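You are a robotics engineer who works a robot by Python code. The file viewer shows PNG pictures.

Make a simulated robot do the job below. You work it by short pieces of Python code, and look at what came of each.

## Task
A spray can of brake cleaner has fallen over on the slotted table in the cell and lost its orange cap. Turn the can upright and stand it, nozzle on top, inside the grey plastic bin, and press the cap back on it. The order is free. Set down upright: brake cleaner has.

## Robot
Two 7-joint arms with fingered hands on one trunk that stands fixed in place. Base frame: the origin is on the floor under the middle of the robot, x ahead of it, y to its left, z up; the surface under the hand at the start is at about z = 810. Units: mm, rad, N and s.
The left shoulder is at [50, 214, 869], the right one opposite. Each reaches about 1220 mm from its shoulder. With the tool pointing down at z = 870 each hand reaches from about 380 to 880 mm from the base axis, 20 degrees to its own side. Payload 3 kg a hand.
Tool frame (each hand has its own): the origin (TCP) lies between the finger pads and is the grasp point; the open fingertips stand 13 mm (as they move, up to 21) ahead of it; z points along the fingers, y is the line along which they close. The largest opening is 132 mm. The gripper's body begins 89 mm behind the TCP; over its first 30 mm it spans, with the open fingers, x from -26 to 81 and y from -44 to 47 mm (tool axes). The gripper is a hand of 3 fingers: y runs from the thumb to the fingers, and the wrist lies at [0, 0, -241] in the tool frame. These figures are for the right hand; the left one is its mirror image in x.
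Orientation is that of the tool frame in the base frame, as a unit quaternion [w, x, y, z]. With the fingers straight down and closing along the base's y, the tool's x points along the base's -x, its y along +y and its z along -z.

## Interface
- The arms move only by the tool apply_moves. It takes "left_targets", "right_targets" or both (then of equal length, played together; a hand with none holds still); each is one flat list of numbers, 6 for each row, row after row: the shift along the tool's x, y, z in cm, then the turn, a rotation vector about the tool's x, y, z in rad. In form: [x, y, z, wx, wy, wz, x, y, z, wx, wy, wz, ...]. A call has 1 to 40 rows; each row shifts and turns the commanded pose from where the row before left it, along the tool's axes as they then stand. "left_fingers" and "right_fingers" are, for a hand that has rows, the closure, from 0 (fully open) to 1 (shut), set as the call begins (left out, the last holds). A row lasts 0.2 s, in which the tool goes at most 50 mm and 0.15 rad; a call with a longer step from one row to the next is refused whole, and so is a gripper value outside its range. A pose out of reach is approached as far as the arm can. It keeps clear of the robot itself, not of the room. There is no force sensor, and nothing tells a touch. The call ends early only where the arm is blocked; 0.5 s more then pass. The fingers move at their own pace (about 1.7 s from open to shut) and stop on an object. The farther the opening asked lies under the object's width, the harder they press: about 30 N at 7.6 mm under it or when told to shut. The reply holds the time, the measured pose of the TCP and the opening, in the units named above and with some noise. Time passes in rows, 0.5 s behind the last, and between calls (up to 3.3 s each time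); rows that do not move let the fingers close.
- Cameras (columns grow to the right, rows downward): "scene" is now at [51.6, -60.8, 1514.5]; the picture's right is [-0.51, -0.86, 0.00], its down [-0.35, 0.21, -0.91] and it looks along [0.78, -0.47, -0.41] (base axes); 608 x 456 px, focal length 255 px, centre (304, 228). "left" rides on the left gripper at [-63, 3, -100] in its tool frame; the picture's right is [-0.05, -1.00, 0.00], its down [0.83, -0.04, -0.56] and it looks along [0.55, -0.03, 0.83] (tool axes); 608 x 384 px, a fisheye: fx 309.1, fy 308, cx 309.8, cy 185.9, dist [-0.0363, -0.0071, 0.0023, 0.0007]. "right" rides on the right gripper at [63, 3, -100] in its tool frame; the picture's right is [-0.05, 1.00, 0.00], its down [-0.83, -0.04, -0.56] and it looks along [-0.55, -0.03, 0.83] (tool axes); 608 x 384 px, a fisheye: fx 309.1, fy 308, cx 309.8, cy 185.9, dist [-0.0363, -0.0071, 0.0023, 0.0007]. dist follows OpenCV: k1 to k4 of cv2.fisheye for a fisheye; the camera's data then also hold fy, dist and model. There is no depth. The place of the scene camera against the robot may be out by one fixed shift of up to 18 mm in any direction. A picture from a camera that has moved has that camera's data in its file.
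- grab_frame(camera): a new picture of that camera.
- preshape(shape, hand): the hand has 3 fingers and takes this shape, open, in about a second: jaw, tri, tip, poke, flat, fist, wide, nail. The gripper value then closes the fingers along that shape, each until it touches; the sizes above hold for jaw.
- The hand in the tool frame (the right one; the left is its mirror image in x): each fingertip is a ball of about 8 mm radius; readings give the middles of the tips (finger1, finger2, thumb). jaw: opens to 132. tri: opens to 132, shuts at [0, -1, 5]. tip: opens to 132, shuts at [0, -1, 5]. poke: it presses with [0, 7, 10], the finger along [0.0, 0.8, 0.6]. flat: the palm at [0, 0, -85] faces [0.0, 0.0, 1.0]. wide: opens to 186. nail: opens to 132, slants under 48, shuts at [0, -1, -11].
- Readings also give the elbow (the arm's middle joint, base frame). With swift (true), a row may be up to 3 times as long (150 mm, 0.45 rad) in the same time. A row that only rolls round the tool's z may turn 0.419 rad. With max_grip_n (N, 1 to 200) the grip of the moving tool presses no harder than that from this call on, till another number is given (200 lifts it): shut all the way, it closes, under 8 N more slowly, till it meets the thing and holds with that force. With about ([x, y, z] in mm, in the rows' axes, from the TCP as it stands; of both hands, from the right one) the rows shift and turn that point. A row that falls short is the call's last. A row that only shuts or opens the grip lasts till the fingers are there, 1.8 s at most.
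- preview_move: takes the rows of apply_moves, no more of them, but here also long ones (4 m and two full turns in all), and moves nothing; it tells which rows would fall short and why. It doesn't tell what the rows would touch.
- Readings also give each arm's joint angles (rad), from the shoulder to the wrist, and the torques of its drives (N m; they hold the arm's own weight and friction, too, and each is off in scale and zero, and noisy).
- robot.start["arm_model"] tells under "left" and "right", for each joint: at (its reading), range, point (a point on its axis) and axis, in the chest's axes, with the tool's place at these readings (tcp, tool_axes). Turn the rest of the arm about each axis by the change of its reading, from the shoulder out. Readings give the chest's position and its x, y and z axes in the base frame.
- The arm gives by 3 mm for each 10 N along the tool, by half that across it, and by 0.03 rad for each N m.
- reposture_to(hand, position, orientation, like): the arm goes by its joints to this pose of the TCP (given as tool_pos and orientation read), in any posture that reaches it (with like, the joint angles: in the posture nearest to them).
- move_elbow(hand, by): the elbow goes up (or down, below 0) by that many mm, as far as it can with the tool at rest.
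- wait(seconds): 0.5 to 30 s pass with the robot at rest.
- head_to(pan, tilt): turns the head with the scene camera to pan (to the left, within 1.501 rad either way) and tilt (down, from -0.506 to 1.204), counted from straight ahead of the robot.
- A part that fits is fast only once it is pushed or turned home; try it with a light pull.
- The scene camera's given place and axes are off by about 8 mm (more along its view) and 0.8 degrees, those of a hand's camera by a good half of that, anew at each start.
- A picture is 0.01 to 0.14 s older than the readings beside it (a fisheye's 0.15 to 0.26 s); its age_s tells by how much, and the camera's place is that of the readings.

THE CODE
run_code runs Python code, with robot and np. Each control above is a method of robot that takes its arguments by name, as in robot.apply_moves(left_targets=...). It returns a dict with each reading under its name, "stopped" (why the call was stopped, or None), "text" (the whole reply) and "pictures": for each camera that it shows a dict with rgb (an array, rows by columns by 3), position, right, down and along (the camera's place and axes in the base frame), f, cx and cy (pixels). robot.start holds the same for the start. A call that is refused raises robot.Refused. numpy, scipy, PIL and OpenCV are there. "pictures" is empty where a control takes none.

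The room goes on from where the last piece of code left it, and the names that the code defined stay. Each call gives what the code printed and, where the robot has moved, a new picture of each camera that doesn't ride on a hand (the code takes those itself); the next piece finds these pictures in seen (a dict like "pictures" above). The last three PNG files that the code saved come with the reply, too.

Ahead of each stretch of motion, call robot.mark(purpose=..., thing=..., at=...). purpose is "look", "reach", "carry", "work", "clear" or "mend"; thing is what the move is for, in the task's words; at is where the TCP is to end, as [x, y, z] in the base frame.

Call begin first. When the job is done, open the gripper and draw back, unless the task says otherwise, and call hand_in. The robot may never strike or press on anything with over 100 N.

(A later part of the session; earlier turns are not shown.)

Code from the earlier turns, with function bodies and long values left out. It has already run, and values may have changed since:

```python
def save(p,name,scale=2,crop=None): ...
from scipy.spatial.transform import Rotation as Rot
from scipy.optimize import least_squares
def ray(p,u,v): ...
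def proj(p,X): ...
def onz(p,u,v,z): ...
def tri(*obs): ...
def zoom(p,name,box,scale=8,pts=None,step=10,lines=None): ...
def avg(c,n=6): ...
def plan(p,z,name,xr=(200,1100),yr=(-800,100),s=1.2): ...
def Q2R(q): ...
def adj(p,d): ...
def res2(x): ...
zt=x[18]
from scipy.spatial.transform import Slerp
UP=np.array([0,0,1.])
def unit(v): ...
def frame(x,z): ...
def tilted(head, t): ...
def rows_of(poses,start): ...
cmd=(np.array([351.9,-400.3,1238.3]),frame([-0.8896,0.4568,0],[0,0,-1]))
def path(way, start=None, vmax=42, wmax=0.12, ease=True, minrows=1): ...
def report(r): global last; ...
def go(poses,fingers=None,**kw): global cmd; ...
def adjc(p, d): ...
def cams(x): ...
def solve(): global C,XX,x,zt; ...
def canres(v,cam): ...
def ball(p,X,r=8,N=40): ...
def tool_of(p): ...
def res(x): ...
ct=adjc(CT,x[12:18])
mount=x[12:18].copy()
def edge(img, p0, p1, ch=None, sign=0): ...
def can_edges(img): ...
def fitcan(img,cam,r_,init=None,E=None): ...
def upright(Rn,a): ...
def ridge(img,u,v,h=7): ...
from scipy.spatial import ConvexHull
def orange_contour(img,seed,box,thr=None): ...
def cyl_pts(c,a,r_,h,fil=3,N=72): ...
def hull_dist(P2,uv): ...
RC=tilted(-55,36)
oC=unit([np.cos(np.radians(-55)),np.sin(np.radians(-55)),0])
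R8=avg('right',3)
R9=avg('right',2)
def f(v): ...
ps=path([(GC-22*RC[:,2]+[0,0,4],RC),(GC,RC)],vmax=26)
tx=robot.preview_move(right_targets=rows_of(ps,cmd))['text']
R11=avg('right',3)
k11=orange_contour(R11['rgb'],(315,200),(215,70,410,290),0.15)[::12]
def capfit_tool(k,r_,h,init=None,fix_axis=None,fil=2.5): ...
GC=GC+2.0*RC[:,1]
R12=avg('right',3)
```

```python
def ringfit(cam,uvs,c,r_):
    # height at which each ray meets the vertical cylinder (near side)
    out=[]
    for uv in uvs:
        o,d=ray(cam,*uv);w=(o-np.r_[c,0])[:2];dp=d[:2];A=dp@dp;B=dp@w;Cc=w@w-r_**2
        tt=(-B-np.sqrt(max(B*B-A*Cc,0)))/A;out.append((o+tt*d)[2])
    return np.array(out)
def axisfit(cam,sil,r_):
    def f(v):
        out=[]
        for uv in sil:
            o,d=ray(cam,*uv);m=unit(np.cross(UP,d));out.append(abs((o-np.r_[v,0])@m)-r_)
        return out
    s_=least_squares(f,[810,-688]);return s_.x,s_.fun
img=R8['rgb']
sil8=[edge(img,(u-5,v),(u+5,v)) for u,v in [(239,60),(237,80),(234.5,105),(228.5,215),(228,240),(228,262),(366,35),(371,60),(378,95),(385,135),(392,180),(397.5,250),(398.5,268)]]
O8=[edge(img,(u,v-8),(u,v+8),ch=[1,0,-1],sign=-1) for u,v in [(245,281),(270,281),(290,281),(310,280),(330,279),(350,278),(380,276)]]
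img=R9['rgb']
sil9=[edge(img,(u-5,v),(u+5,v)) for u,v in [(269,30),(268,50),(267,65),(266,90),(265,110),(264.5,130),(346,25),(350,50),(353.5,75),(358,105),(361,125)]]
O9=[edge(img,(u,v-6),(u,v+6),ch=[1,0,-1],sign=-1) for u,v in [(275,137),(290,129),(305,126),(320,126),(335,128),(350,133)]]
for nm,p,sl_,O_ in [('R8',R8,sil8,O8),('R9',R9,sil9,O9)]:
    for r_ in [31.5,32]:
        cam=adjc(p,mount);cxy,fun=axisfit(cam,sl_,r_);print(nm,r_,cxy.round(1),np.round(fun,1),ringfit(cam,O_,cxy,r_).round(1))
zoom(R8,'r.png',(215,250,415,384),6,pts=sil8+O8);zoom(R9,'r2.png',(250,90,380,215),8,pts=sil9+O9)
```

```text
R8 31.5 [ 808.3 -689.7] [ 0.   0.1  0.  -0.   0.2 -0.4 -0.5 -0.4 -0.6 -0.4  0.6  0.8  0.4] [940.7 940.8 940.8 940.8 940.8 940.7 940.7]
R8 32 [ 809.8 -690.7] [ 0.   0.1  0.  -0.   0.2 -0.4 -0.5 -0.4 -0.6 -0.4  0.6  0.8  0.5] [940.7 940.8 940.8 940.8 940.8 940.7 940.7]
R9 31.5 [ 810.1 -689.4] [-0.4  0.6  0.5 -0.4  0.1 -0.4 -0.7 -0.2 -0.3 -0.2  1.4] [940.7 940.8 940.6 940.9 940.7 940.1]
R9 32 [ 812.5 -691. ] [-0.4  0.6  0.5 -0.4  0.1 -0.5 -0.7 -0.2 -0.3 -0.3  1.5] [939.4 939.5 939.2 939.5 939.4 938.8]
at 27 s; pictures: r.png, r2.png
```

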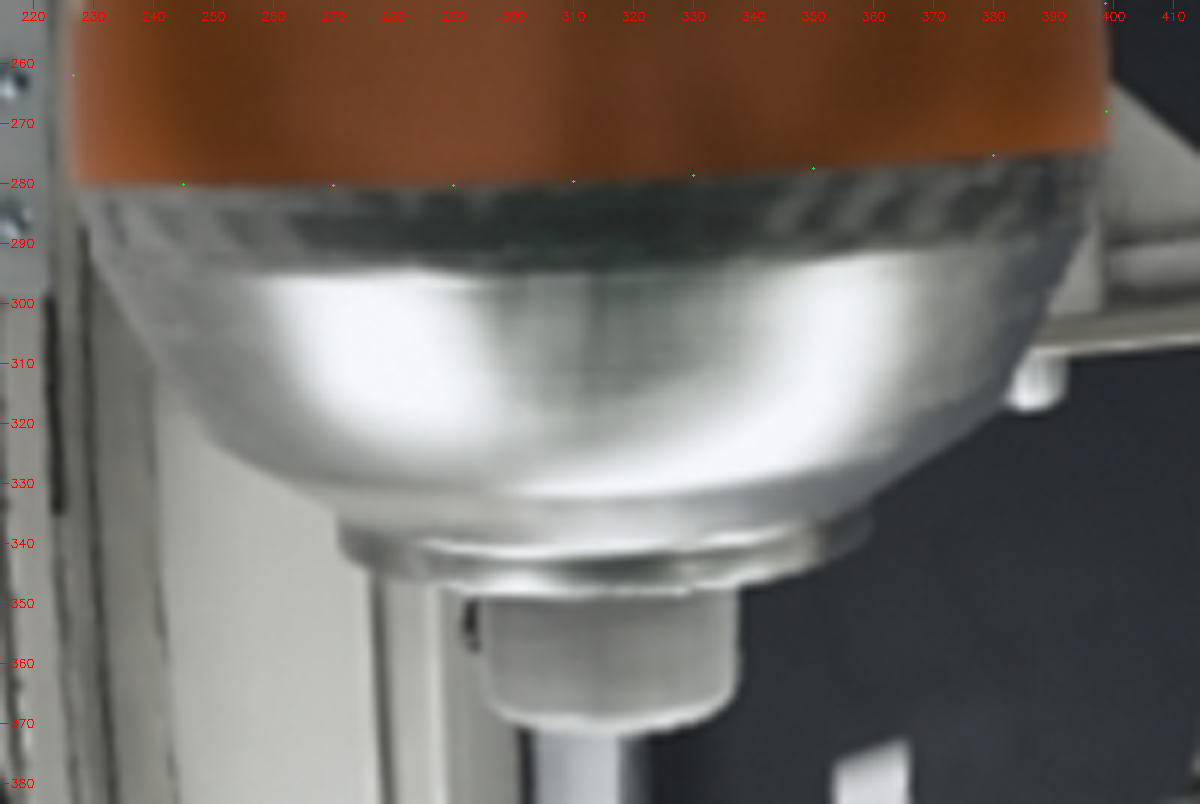

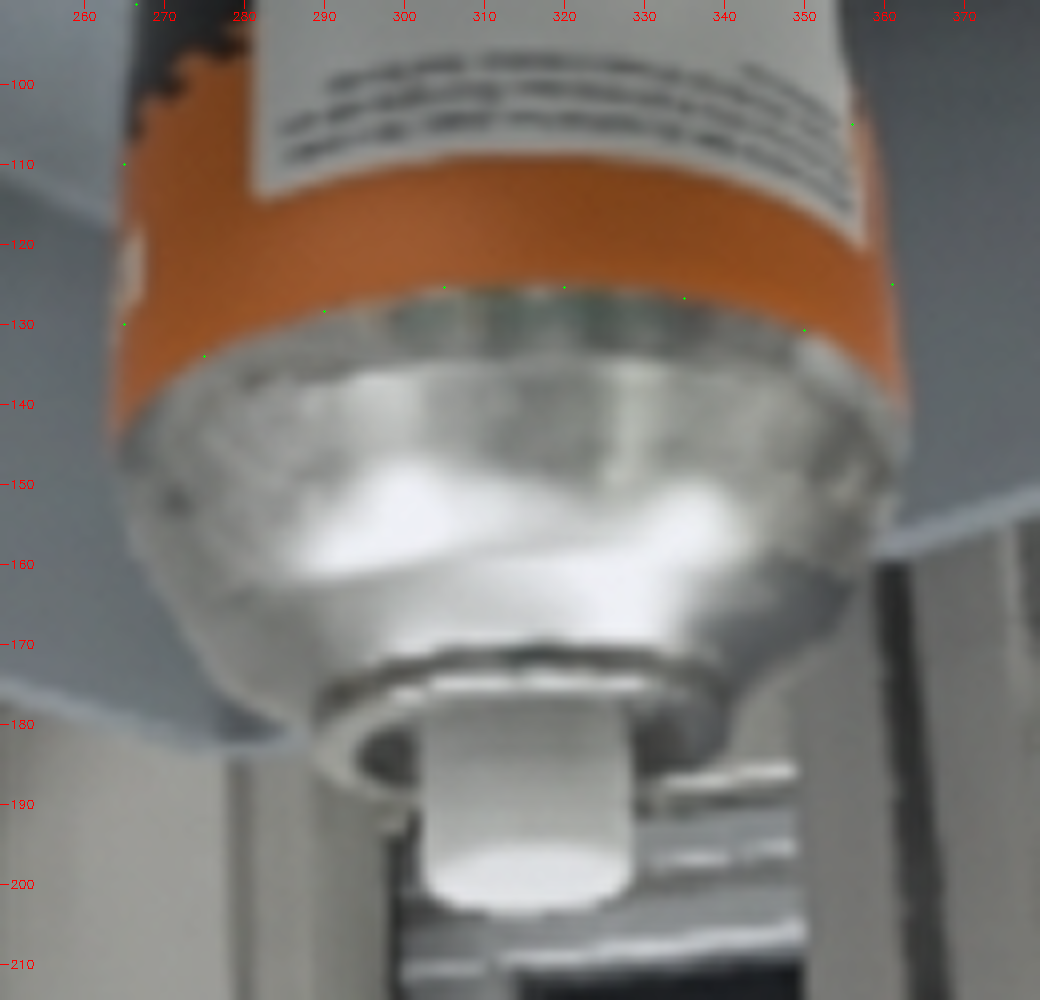

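```python
canxy=np.array([809.3,-689.5])
RH=tilted(-32,36);cb=np.array([14.2,-1.0,25.9])
H=np.r_[canxy,990]-RH@cb;seat=np.r_[canxy,942]-RH@cb
sl=Slerp([0,1],Rot.from_matrix([RC,RH]))
ps=path([(GC+[8,-6,60],RC),(np.array([660,-578,1008.]),sl(0.6).as_matrix()),(H,RH)],vmax=36)
print([p.round().tolist() for p,_ in ps])
tx=robot.preview_move(right_targets=rows_of(ps+[(seat-[0,0,12],RH)],cmd))['text'];print(tx,len(ps));assert 'every row' in tx
robot.mark(purpose='carry',thing='orange cap',at=[float(v) for v in seat])
r=go(ps+[ps[-1]])
R13=avg('right',4);save(R13,'r.png',2);print(tool_of(R13)[0],cmd[0]);cmd13=cmd
S13=avg('scene');zoom(S13,'s.png',(285,210,385,310),9)
```

```text
[[522.0, -471.0, 852.0], [525.0, -473.0, 876.0], [533.0, -479.0, 909.0], [549.0, -492.0, 936.0], [569.0, -508.0, 958.0], [591.0, -525.0, 977.0], [616.0, -544.0, 992.0], [641.0, -564.0, 1003.0], [668.0, -584.0, 1009.0], [695.0, -604.0, 1013.0], [722.0, -625.0, 1016.0], [750.0, -645.0, 1018.0], [777.0, -665.0, 1019.0], [797.0, -680.0, 1019.0], [807.0, -687.0, 1019.0]]
every row is in reach
right fingertips at the last pose, as now bent (base frame): [[820.0, -652.0, 948.0], [837.0, -663.0, 962.0], [786.0, -724.0, 956.0]] 15
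t 30.9 stopped None pos [ 807.4 -687.7 1018.5] err [ 0.7 -1.  -0.8] roterr(tool) [-0.0015 -0.002  -0.0017] open 54.9
  tips [[12.4, 34.5, 4.9], [-11.4, 34.4, 5.4], [0.3, -37.8, 3.1]] 
  q [1.021, 0.349, -0.295, 0.075, 0.215, 0.363, -1.454] tau [0.76, -18.87, 5.66, -6.06, -0.02, -0.35, -0.01] elbow [440.1, -485.0, 1254.9]
[ 804.87890362 -689.13236094 1020.31004795] [ 806.66195358 -686.67238724 1019.30009074]
at 31 s; pictures: scene, r.png, s.png
```

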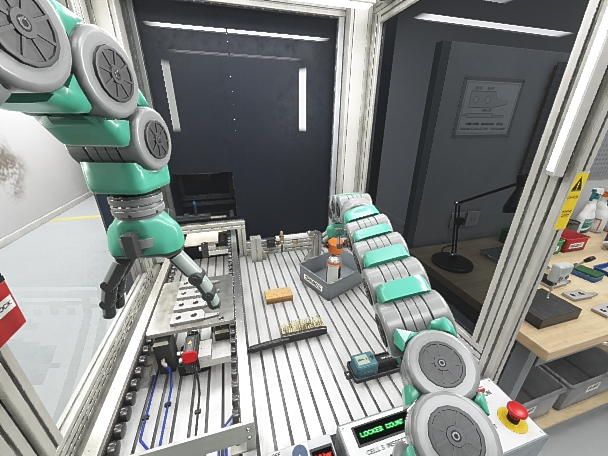

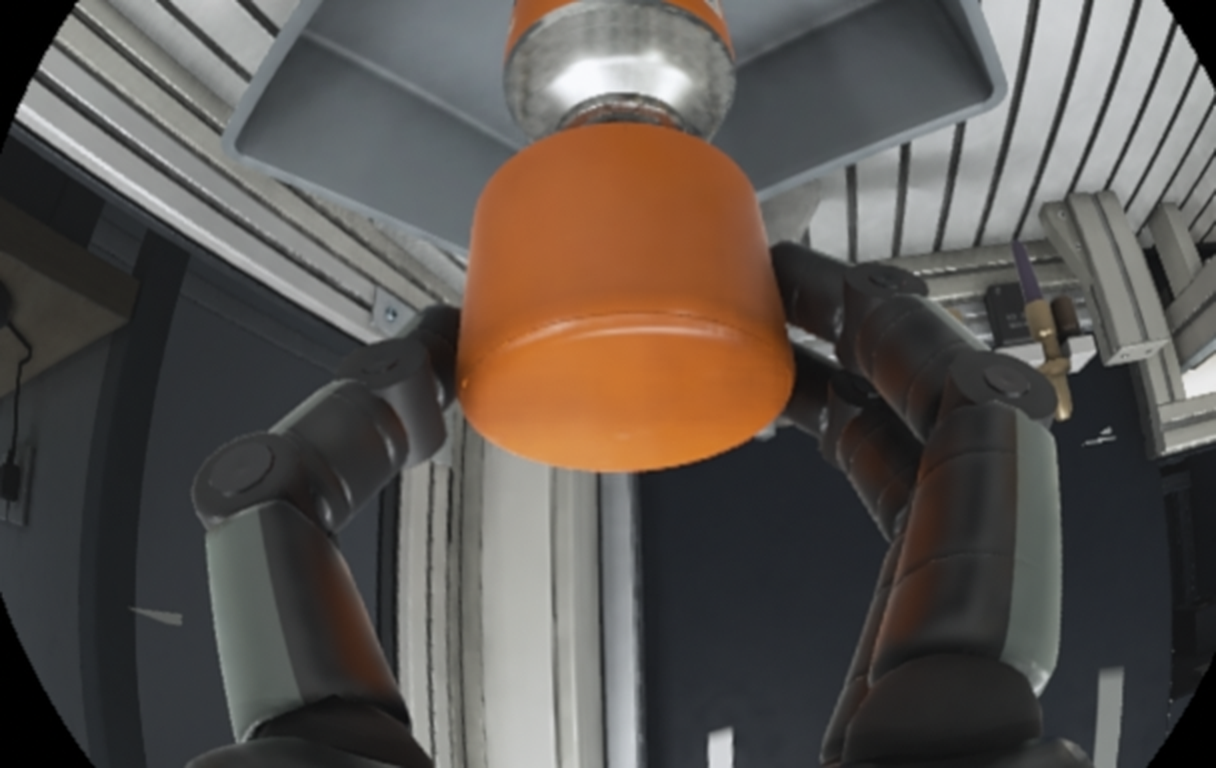

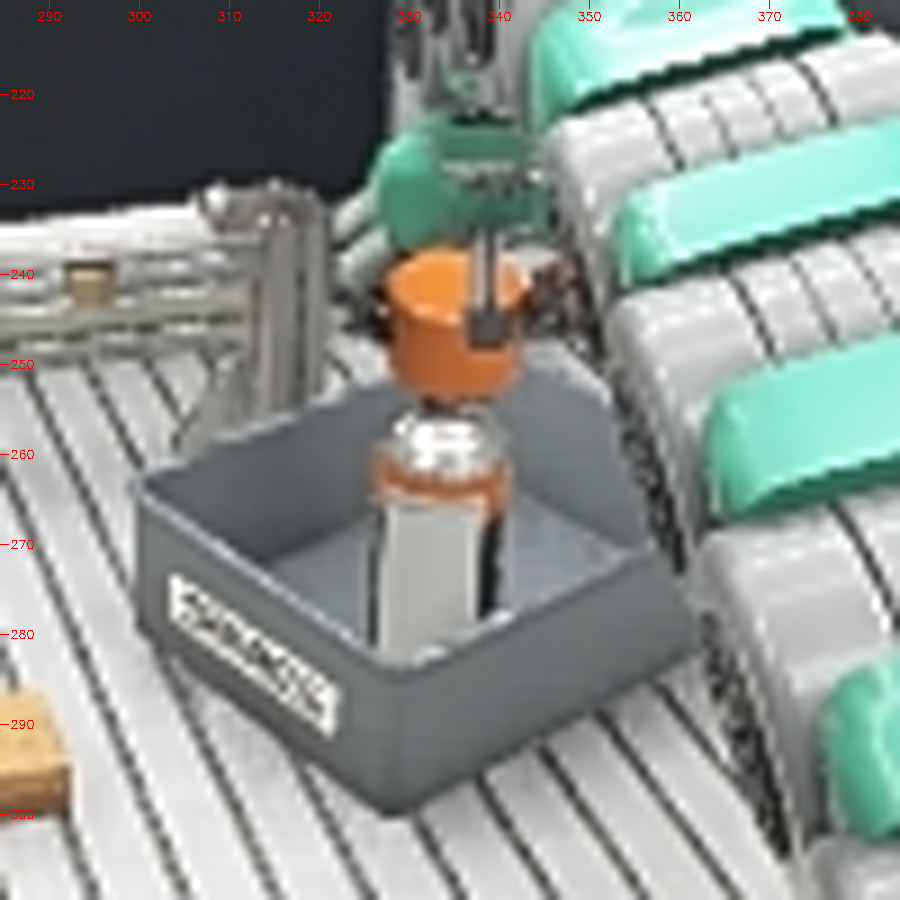

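```python
def refine(img,Pproj,skip=None,n=80,h=3.5):
    # edge points along the normals of a predicted outline
    Hh=ConvexHull(Pproj);poly=Pproj[Hh.vertices];poly=np.vstack([poly,poly[:1]])
    s=np.r_[0,np.cumsum(np.linalg.norm(np.diff(poly,axis=0),axis=1))];t=np.linspace(0,s[-1],n,endpoint=False)
    at=lambda t:np.c_[np.interp(t%s[-1],s,poly[:,0]),np.interp(t%s[-1],s,poly[:,1])]
    pp=at(t);tg=at(t+2)-at(t-2);nn=np.c_[tg[:,1],-tg[:,0]];nn/=np.linalg.norm(nn,axis=1)[:,None]
    out=[]
    for p,q in zip(pp,nn):
        if skip and skip(p): continue
        out.append(edge(img,p-h*q,p+h*q,ch=[1,0,-1],sign=-1))
    return np.array(out)
def capfit2(img,r_,h,fil,init,skip=None,taper=0):
    v=init
    for it in range(3):
        c,a=v[:3],unit([-np.cos(v[3]),v[4],-np.sin(v[3])])
        k=refine(img,proj(ct,cyl_pts(c,a,r_,h,fil=fil,N=120)),skip,h=6 if it==0 else 3.5)
        c,a,fun,v=capfit_tool(k,r_,h,init=v,fil=fil)
    return c,a,fun,v,k
# shape of the cap from the views where it stood level on the table
def shape(img,cmdR,init):
    a=cmdR.T@UP;v=np.array(init,float)
    for it in range(3):
        k=refine(img,proj(ct,cyl_pts(v[:3],a,31.5,v[3],fil=v[4],N=120)))
        s_=least_squares(lambda v:hull_dist(proj(ct,cyl_pts(v[:3],a,31.5,v[3],fil=v[4],N=120)),k),v,loss='soft_l1',f_scale=0.3);v=s_.x
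    return v,np.std(s_.fun)
print(shape(R11['rgb'],tool_of(R11)[1],[14.2,2.7,25.9,44,2.5]))
print(shape(R12['rgb'],tool_of(R12)[1],[14.2,-1,25.9,44,2.5]))
k13=orange_contour(R13['rgb'],(315,200),(215,62,410,250),0.25)[::12]
_,_,_,v0=capfit_tool(k13,31.5,44,init=[12,0,25,np.radians(65),0])
for nm,im,init in [('R11',R11,[14.2,2.7,25.9,np.radians(54),0]),('R12',R12,[14.2,-1,25.9,np.radians(54),0]),('R13',R13,v0)]:
    cb,ab,fun,vv,k=capfit2(im['rgb'],31.5,44,2.5,np.array(init))
    print(nm,cb.round(1),ab.round(3),np.degrees(vv[3]).round(1),np.std(fun).round(2))
Pp=cyl_pts(cb,ab,31.5,44,2.5,60)
zoom(R13,'r.png',(215,0,415,250),5,pts=np.vstack([proj(ct,Pp[:60]),proj(ct,Pp[-60:]),k]))
```

```text
(array([15.08670914,  2.76932832, 24.36628598, 44.7783449 ,  5.58436279]), np.float64(0.34934280272121093))
(array([14.77365581, -0.76706013, 23.9865929 , 44.83198204,  5.62142269]), np.float64(0.6878267584774298))
R11 [15.1  2.7 24.6] [-0.59  -0.003 -0.808] 53.9 0.58
R12 [14.4 -0.9 24.6] [-0.582  0.004 -0.813] 54.4 0.79
R13 [14.8 -0.2 23.7] [-0.436  0.023 -0.9  ] 64.2 0.63
at 31 s; pictures: r.png
```

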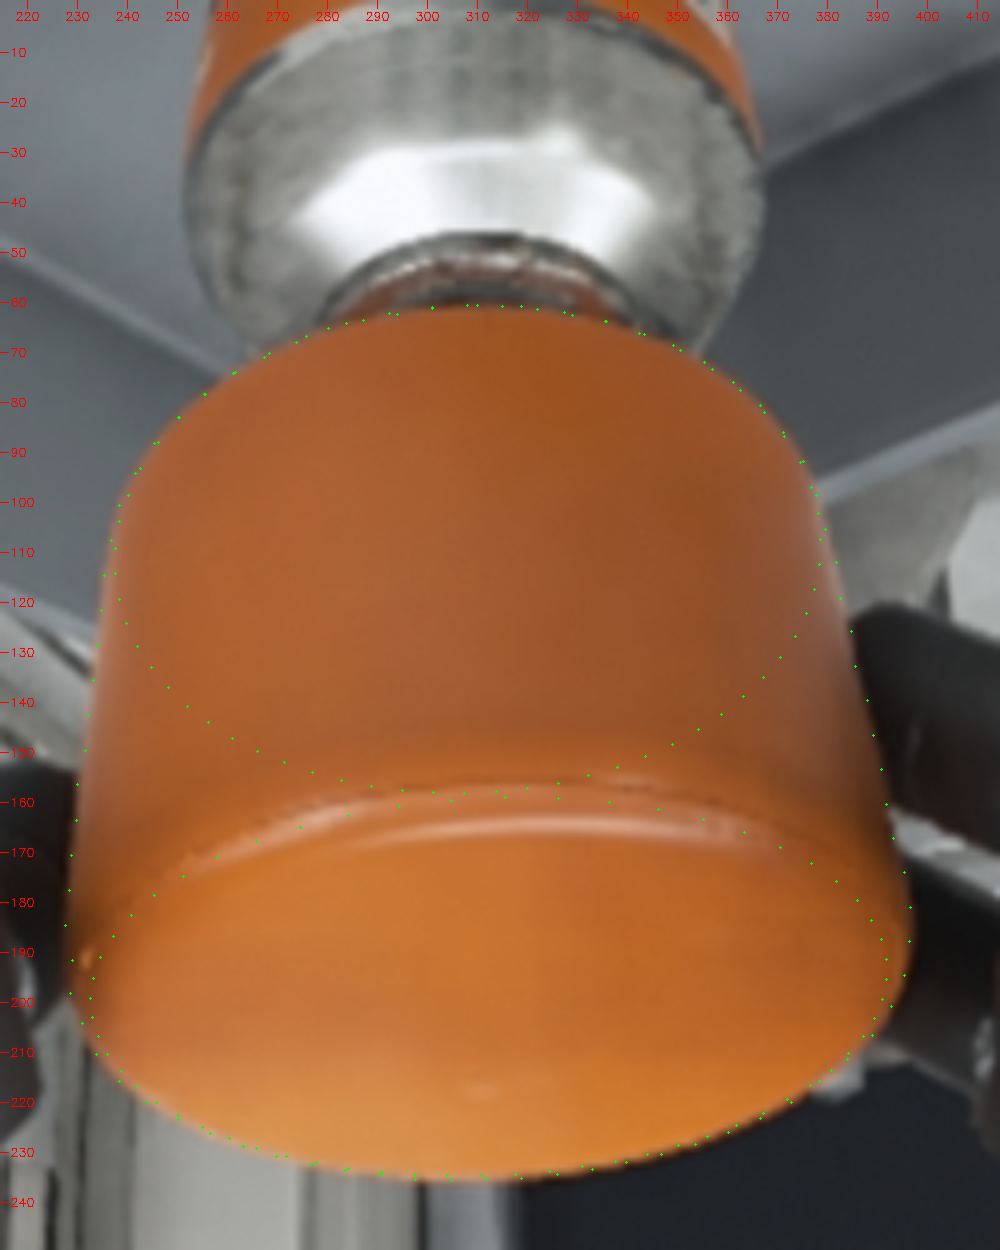

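```python
for nm,im,init in [('R11',R11,[14.2,2.7,25.9,np.radians(54),0]),('R13',R13,vv)]:
    cb,ab,fun,vv,k=capfit2(im['rgb'],31.5,44.8,5.6,np.array(init))
    print(nm,cb.round(1),ab.round(3),np.degrees(vv[3]).round(1),np.std(fun).round(2))
img=R13['rgb']
sil13=[edge(img,(u-4,v),(u+4,v)) for u,v in [(256,4),(254.5,12),(253,22),(251.5,33),(251.3,42),(361,6),(363.5,15),(365.5,24),(367,38)]]
O13=[edge(img,(u,v-5),(u,v+5),ch=[1,0,-1],sign=-1) for u,v in [(262,16),(270,9),(280,4),(345,6),(355,14)]]
cam=adjc(R13,mount);cxy,fun=axisfit(cam,sil13,31.5);print(cxy,np.round(fun,1),ringfit(cam,O13,cxy,31.5))
T13=tool_of(R13);print('cap base now',T13[0]+T13[1]@cb,T13[1]@ab)
for h in [-32,-40,-25]:
    RL=upright(tilted(h,26),ab)
    seq=[(np.r_[canxy,z]-RL@cb,RL) for z in (982,965,950,940,930)]
    print(h,seq[0][0].round(),robot.preview_move(right_targets=rows_of(seq,cmd))['text'].split('\n')[0])
```

```text
R11 [15.2  2.7 24.2] [-0.595 -0.    -0.803] 53.5 0.33
R13 [15.1 -0.2 22.8] [-0.446  0.026 -0.894] 63.5 0.42
[ 809.18633158 -690.75382082] [ 0.3 -0.7  0.3  0.2 -0.2 -1.   0.8  0.   0.2] [939.40337359 939.62659371 939.46204911 938.995798   938.5718162 ]
cap base now [ 805.82342575 -689.96443338  993.05928228] [-0.12701818  0.11031969  0.98574639]
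-32 [ 812. -692. 1009.] every row is in reach
-40 [ 812. -692. 1009.] every row is in reach
-25 [ 812. -691. 1009.] every row is in reach
at 31 s; pictures: scene
```

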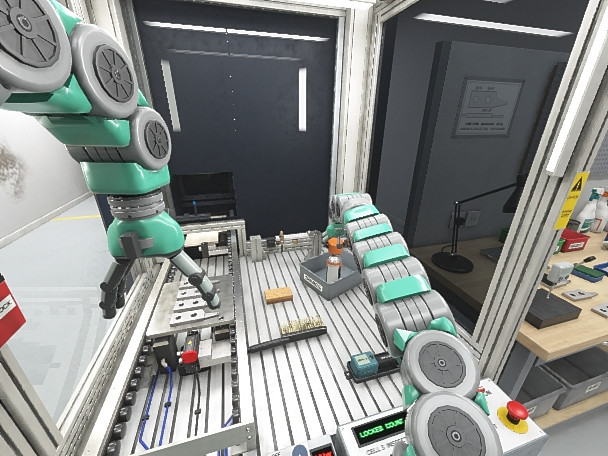

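```python
def in_tool(T,X): return T[1].T@(np.array(X)-T[0])
ringT=in_tool(T13,[cxy[0],cxy[1],939.4]);ringC=cmd13[0]+cmd13[1]@ringT;print('ring in commanded frame',ringC)
ab=unit([-np.cos(np.radians(63.8)),0.026,-np.sin(np.radians(63.8))])
RL=upright(tilted(-32,26),ab)
tgt=np.array([(ringC[0]+809.5)/2,(ringC[1]-689.3)/2])
def capat(z,xy=None,Q=None):
    Q=RL if Q is None else Q
    return (np.r_[tgt if xy is None else xy,z]-Q@cb,Q)
ps=path([capat(980),capat(957)],vmax=12,wmax=0.06)
print([ (p+Q@cb).round().tolist() for p,Q in ps])
tx=robot.preview_move(right_targets=rows_of(ps,cmd))['text'];print(tx,len(ps));assert 'every row' in tx
robot.mark(purpose='carry',thing='orange cap',at=[float(v) for v in capat(942)[0]])
r=go(ps+[ps[-1]])
R14=avg('right',4);save(R14,'r.png',2);print(tool_of(R14)[0],cmd[0]);cmd14=cmd
S14=avg('scene');zoom(S14,'s.png',(285,210,385,310),9)
```

```text
ring in commanded frame [ 810.90524992 -688.15404813  938.3839734 ]
[[808.0, -688.0, 992.0], [809.0, -688.0, 991.0], [809.0, -688.0, 988.0], [810.0, -689.0, 981.0], [810.0, -689.0, 969.0], [810.0, -689.0, 961.0], [810.0, -689.0, 957.0]]
every row is in reach
right fingertips at the last pose, as now bent (base frame): [[823.0, -658.0, 975.0], [842.0, -669.0, 986.0], [794.0, -725.0, 981.0]] 7
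t 33.0 stopped None pos [ 810.8 -691.7  985.4] err [-2.1 -0.7  1.3] roterr(tool) [ 0.0058 -0.016   0.0013] open 55.0
  tips [[12.4, 34.5, 4.9], [-11.6, 33.9, 4.6], [0.2, -37.0, 3.3]] 
  q [0.674, 0.422, -0.068, -0.007, 0.047, 0.475, -1.534] tau [0.47, -23.19, 1.48, -6.3, 0.11, -0.5, -0.02] elbow [483.0, -501.0, 1212.3]
[ 812.18996626 -692.22910983  986.78205388] [ 812.85653253 -691.00718563  984.05450673]
at 33 s; pictures: scene, r.png, s.png
```

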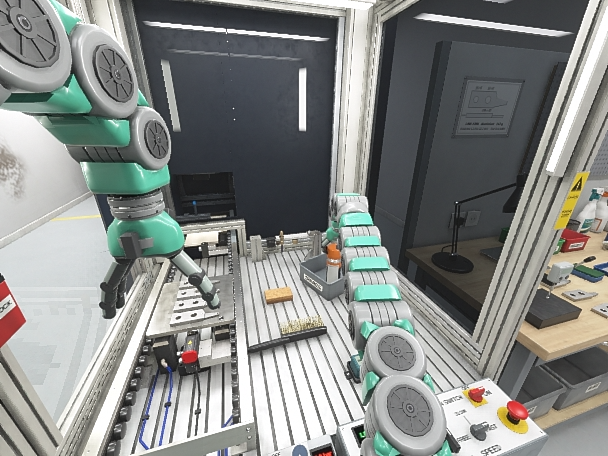

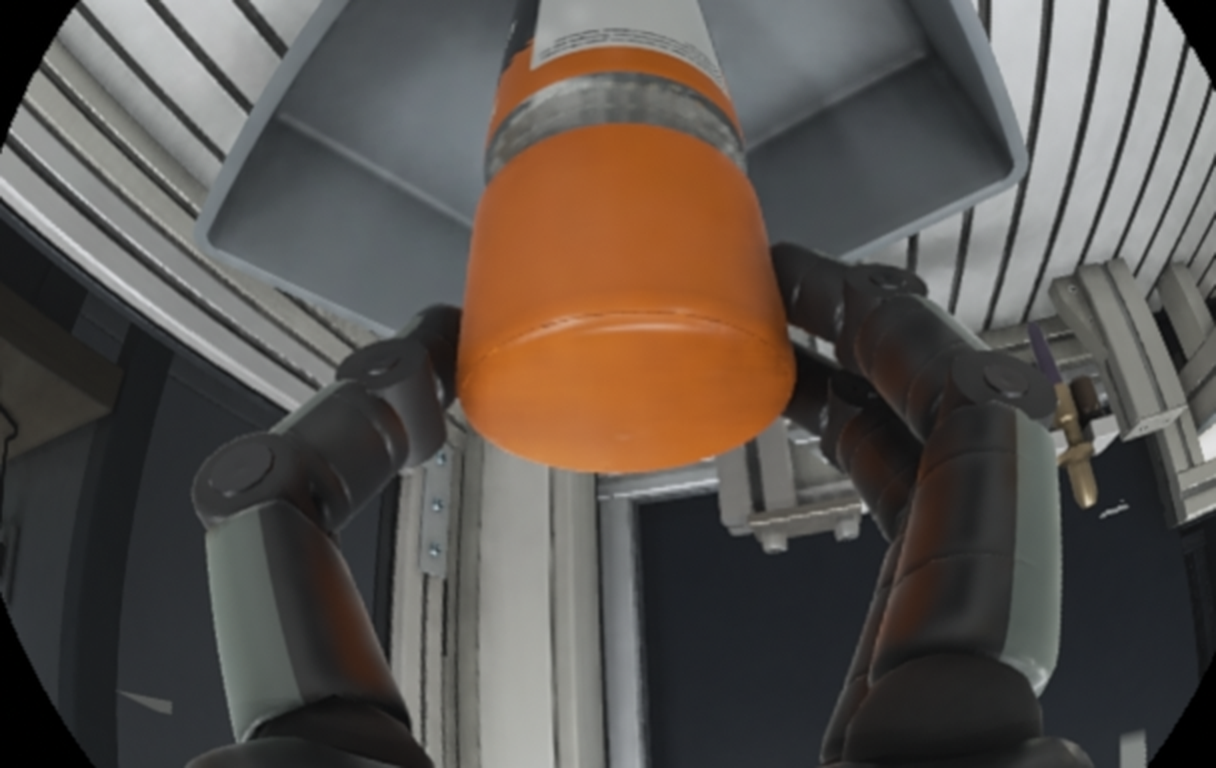

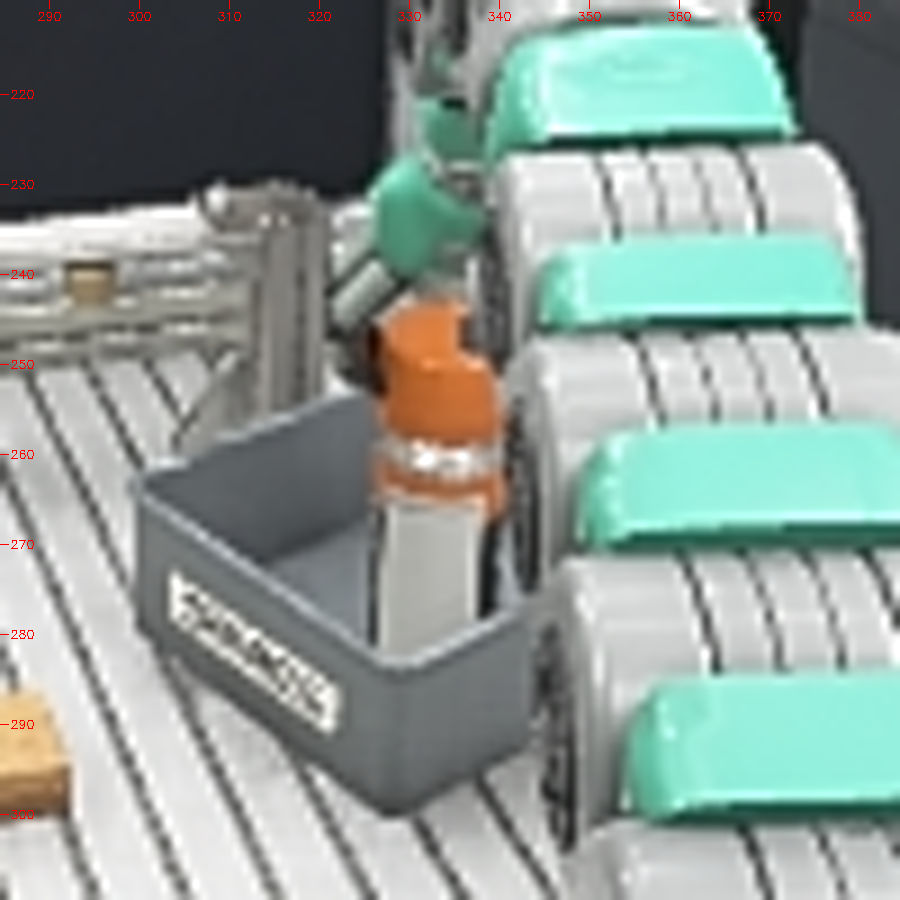

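```python
def measure(Rimg,ring0,vcap,show=None):
    img=Rimg['rgb'];T=tool_of(Rimg);upT=T[1].T@UP
    cb_,ab_,fun,vv_,k=capfit2(img,31.5,44.8,5.6,np.array(vcap))
    c=np.array(ring0,float)
    e1=unit(np.cross(upT,[0,1,0]));e1*=np.sign(e1@(ct['position']-c));e2=np.cross(upT,e1)
    for it in range(2):
        # top edge of the orange band, near side
        O=[]
        for q in np.radians(np.linspace(-62,62,15)):
            X=c+31.5*(e1*np.cos(q)+e2*np.sin(q));p0,p1=proj(ct,[X-3*upT,X+3*upT])
            if min(p0[1],p1[1])>1: O.append(edge(img,p0,p1,ch=[1,0,-1],sign=-1))
        Sil=[]
        w=ct['position']-c;w-=upT*(w@upT);D=np.linalg.norm(w);w/=D;al=np.arccos(31.5/D)
        for sg in (1,-1):
            nn=w*np.cos(al)+sg*np.cross(upT,w)*np.sin(al)
            for z in (-3,-7,-11,-15,-19,-24,-30):
                X=c+z*upT+31.5*nn;p0,p1=proj(ct,[X-2.2*nn,X+2.2*nn])
                if min(p0[1],p1[1])>1: Sil.append(edge(img,p0,p1,**(dict(ch=[1,0,-1],sign=-1) if z>-20 else {})))
        def f(v):
            out=[]
            for uv in Sil:
                o,d=ray(ct,*uv);m=unit(np.cross(upT,d));out.append(abs((o-v)@m)-31.5)
            for uv in O:
                o,d=ray(ct,*uv);w=o-v;dp=d-upT*(d@upT);wp=w-upT*(w@upT);A=dp@dp;B=dp@wp;Cc=wp@wp-31.5**2
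                tt=(-B-np.sqrt(max(B*B-A*Cc,0)))/A;out.append((w+tt*d)@upT)
            return out
        s_=least_squares(f,c,loss='soft_l1',f_scale=0.2);c=s_.x
    dW=T[1]@(cb_-c)
    print('cap',cb_.round(1),np.degrees(vv_[3]).round(1),'fit',np.std(fun).round(2),'ring',c.round(1),'fit',np.std(s_.fun).round(2))
    print('cap base - ring (world)',dW.round(2),'fwd/left',round(dW[:2]@[0.848,-0.53],2),round(dW[:2]@[0.53,0.848],2),'cap axis',(T[1]@ab_).round(3),'ring world',(T[0]+T[1]@c).round(1))
    if show: zoom(Rimg,show,(215,0,415,250),5,pts=np.vstack([k,O,Sil]))
    return cb_,ab_,c,vv_,dW
T14=tool_of(R14)
cb14,ab14,ring14,vv,dW=measure(R14,in_tool(T14,[809.3,-690,940.3]),vv,'r.png')
print(Rot.from_matrix(cmd[1].T@T14[1]).as_rotvec())
```

```text
cap [14.9 -0.1 22.6] 63.5 fit 0.32 ring [24.  -0.4 37.1] fit 0.41
cap base - ring (world) [ 1.2  -0.87 17.05] fwd/left 1.47 -0.1 cap axis [-0.008  0.012  1.   ] ring world [ 808.9 -689.4  942.8]
[ 0.00379202 -0.01824636 -0.00083953]
at 33 s; pictures: r.png
```

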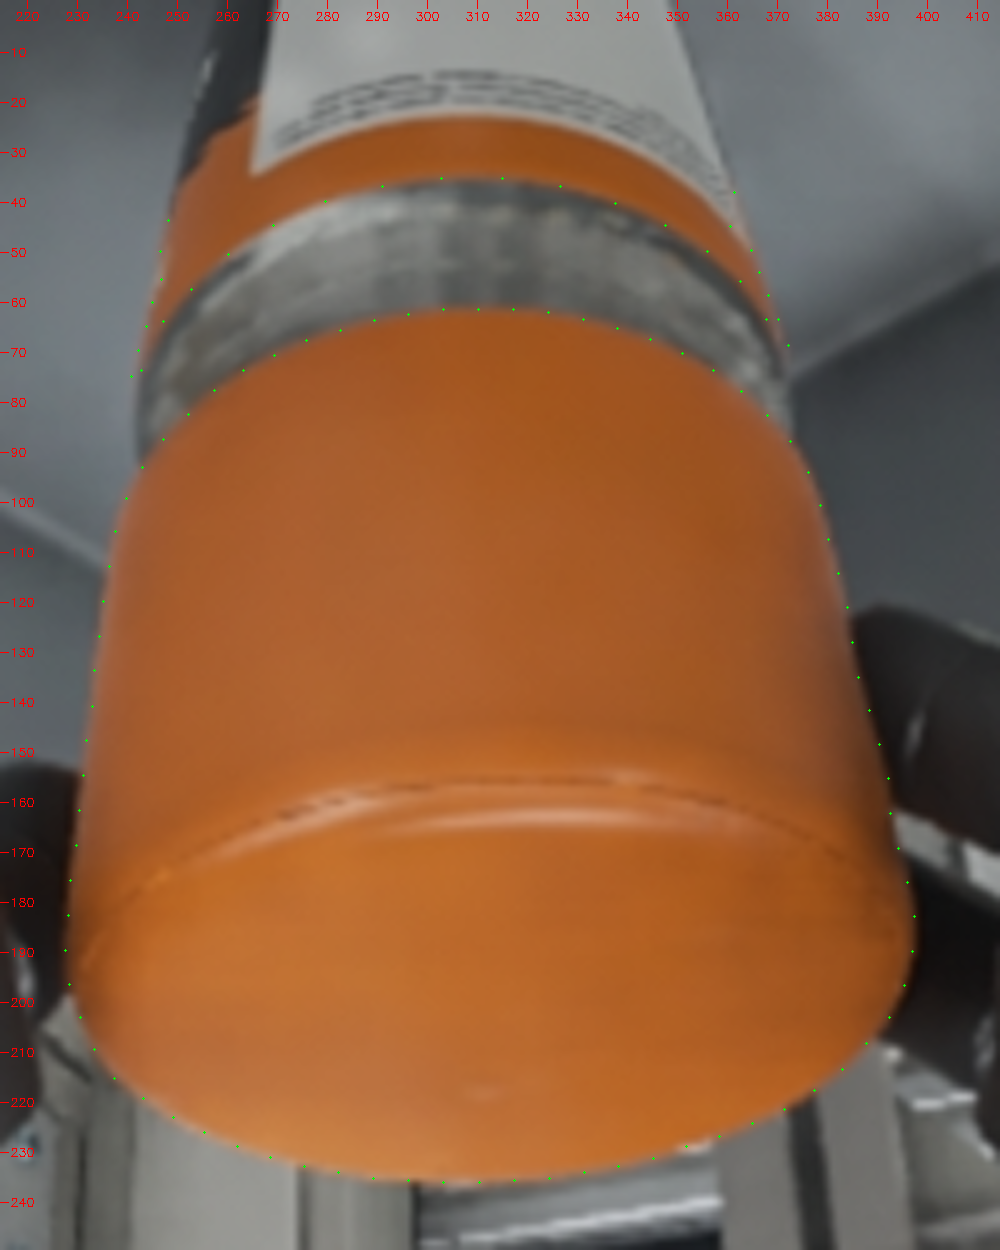

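```python
p0=cmd[0]+np.array([-0.9,0.6,0]);RL2=cmd[1]@Rot.from_rotvec([0,0,0]).as_matrix()
ps=[(p0-[0,0,d],RL2) for d in (3,7,10.5,13,15,15)]
print(robot.preview_move(right_targets=rows_of(ps,cmd))['text'])
robot.mark(purpose='work',thing='orange cap',at=[float(v) for v in p0-[0,0,20]])
r=go(ps)
R15=avg('right',4);save(R15,'r0.png',2);print(tool_of(R15)[0],cmd[0]);cmd15=cmd
T15=tool_of(R15)
cb15,ab15,ring15,vv15,dW=measure(R15,in_tool(T15,T14[0]+T14[1]@ring14),vv,'r.png')
```

```text
every row is in reach
right fingertips at the last pose, as now bent (base frame): [[822.0, -658.0, 962.0], [840.0, -669.0, 973.0], [793.0, -723.0, 967.0]]
t 34.5 stopped None pos [ 811.5 -691.2  973.2] err [-0.5 -0.8  4.1] roterr(tool) [ 0.0038 -0.015   0.0012] open 55.0
  tips [[12.4, 34.5, 4.9], [-11.6, 33.9, 4.6], [0.2, -37.0, 3.3]] 
  q [0.677, 0.414, -0.07, 0.019, 0.054, 0.45, -1.536] tau [0.09, -17.29, 1.61, 0.96, -0.1, 0.22, 0.03] elbow [482.5, -499.2, 1214.4]
[ 810.17380112 -691.25161467  973.15607551] [ 811.95653253 -690.40718563  969.05450673]
cap [15.1  0.  22.3] 62.6 fit 0.49 ring [16.7 -0.1 24.9] fit 0.42
cap base - ring (world) [ 0.22 -0.05  3.  ] fwd/left 0.22 0.07 cap axis [ 0.008 -0.     1.   ] ring world [ 807.4 -689.   943.4]
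at 34 s; pictures: scene, r0.png, r.png
```

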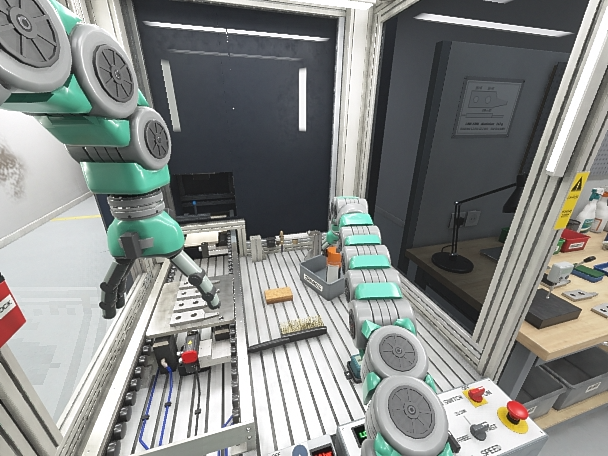

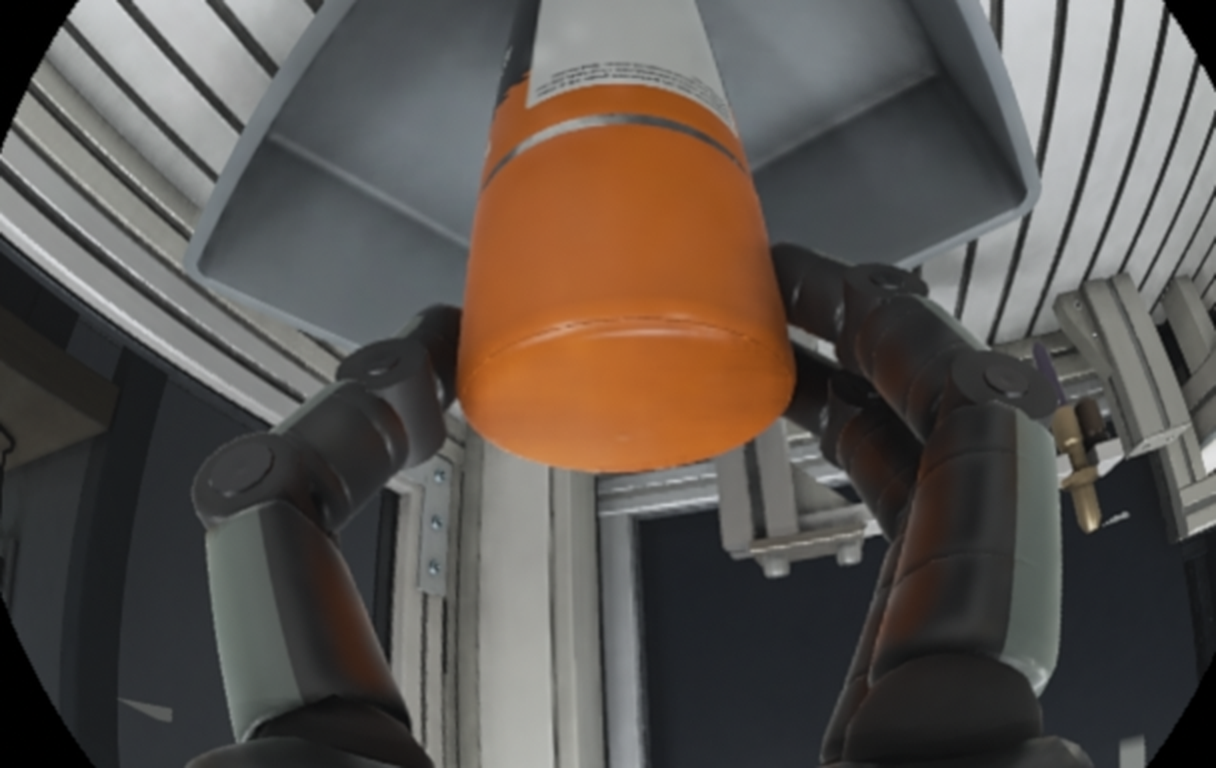

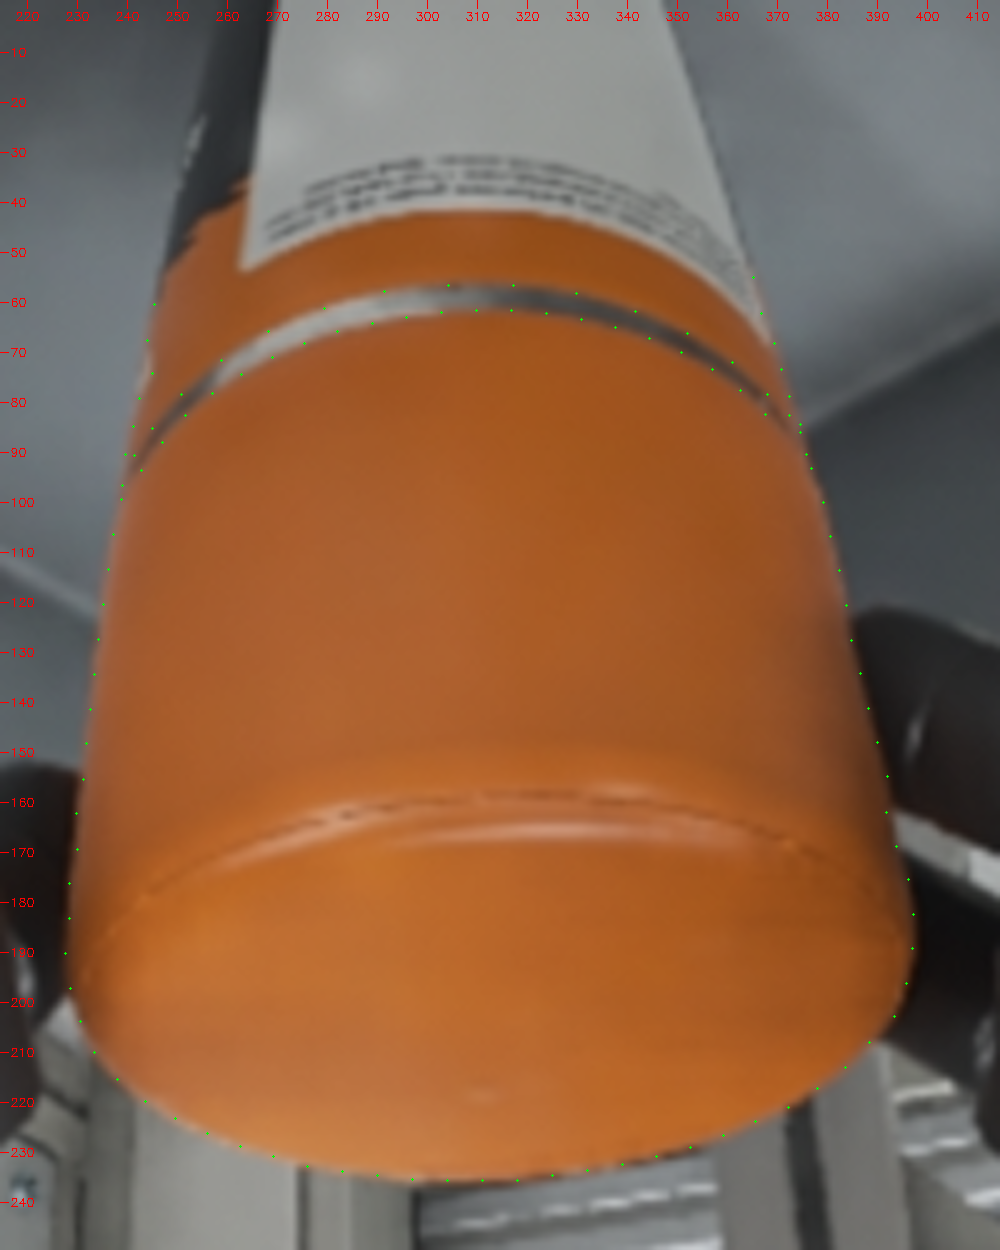

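```python
p1=cmd[0].copy()
ps=[(p1-[0,0,d],RL2) for d in (2,4.5,7,8.5,8.5,8.5)]
robot.mark(purpose='work',thing='orange cap',at=[float(v) for v in p1-[0,0,8.5]])
r=go(ps)
R16=avg('right',4);print(tool_of(R16)[0],cmd[0]);cmd16=cmd
zoom(R16,'r.png',(215,0,415,250),5)
T16=tool_of(R16)
try: cb16,ab16,ring16,vv16,dW=measure(R16,in_tool(T16,T15[0]+T15[1]@ring15),vv15)
except Exception as e: print(e)
```

```text
t 35.7 stopped None pos [ 812.2 -691.1  971.3] err [ 0.2 -0.7 10.7] roterr(tool) [ 0.0037 -0.0217 -0.0003] open 54.7
  tips [[12.2, 34.2, 4.2], [-11.6, 33.9, 4.6], [0.2, -37.0, 3.3]] 
  q [0.677, 0.408, -0.07, 0.028, 0.058, 0.44, -1.539] tau [0.6, 19.81, 0.25, 25.5, -0.1, 6.65, 0.01] elbow [479.9, -499.5, 1216.8]
[ 810.06109194 -690.91675509  972.80711204] [ 811.95653253 -690.40718563  960.55450673]
cap [15.1  0.1 21.3] 61.9 fit 0.49 ring [16.7 -0.1 23.2] fit 0.69
cap base - ring (world) [ 0.53 -0.14  2.45] fwd/left 0.53 0.16 cap axis [ 0.01  -0.004  1.   ] ring world [ 806.8 -688.2  944.5]
at 36 s; pictures: scene, r.png
```

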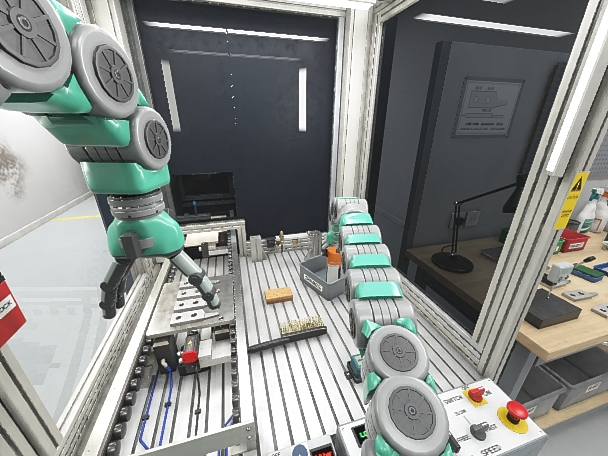

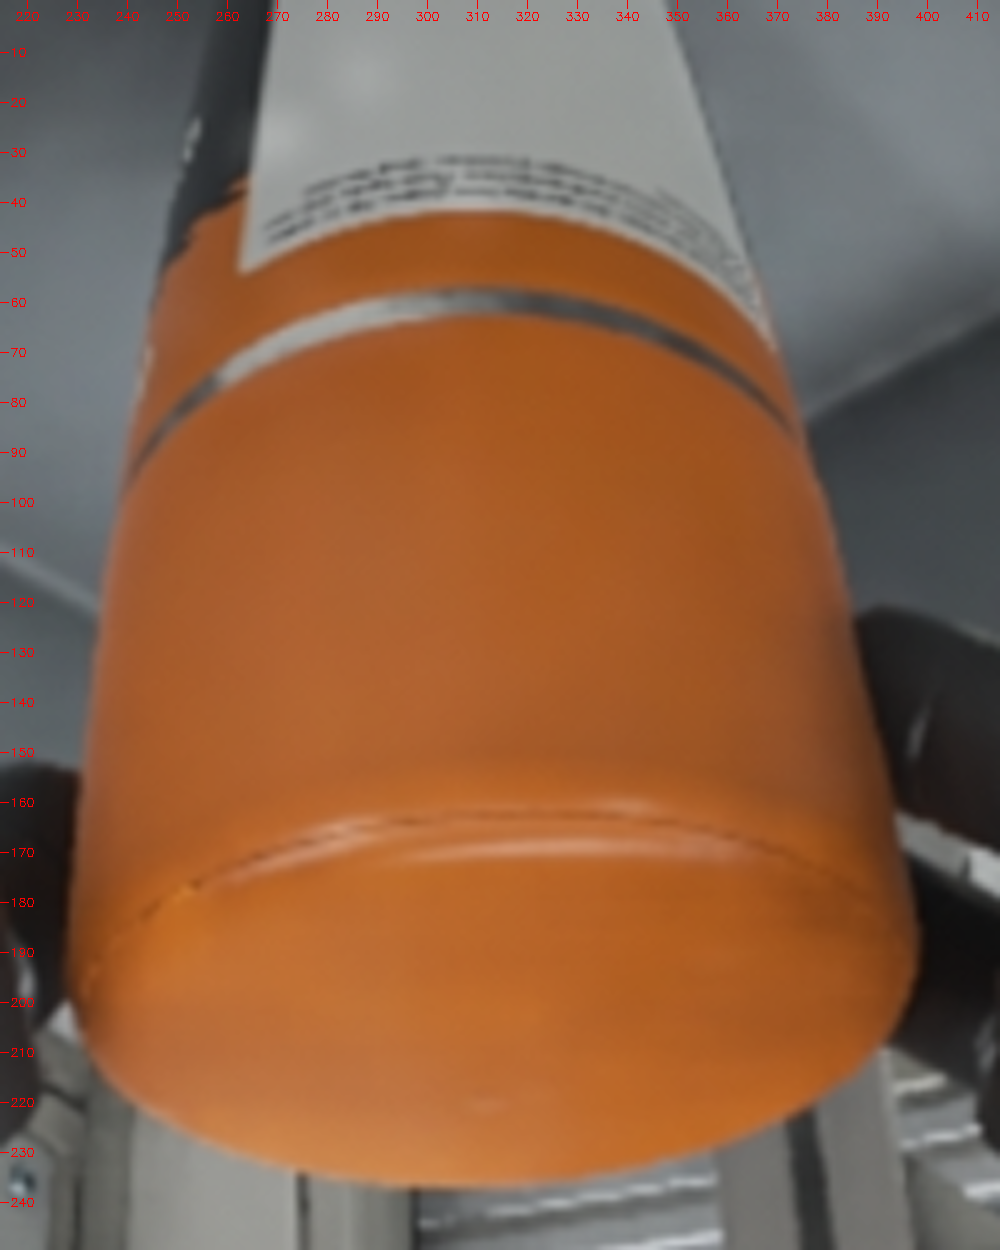

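```python
p2=cmd[0].copy()
ps=[(p2+[0,0,d],RL2) for d in (4,9,13,16,17,17)]
robot.mark(purpose='work',thing='orange cap',at=[float(v) for v in p2+[0,0,17]])
r=go(ps)
R17=avg('right',4);print(tool_of(R17)[0],cmd[0]);cmd17=cmd
zoom(R17,'r.png',(215,0,415,250),5);save(R17,'r0.png',2)
```

```text
t 37.1 stopped None pos [ 811.5 -691.8  978.8] err [-0.5 -1.4  1.2] roterr(tool) [ 0.0024 -0.0171 -0.0025] open 54.7
  tips [[12.4, 34.1, 5.2], [-11.6, 33.9, 4.6], [0.2, -37.0, 3.3]] 
  q [0.675, 0.415, -0.068, 0.012, 0.052, 0.457, -1.538] tau [0.32, -30.25, 1.71, -12.41, 0.04, -2.25, 0.02] elbow [478.7, -499.8, 1212.4]
[ 809.71906965 -689.93456886  979.15336522] [ 811.95653253 -690.40718563  977.55450673]
at 37 s; pictures: scene, r.png, r0.png
```

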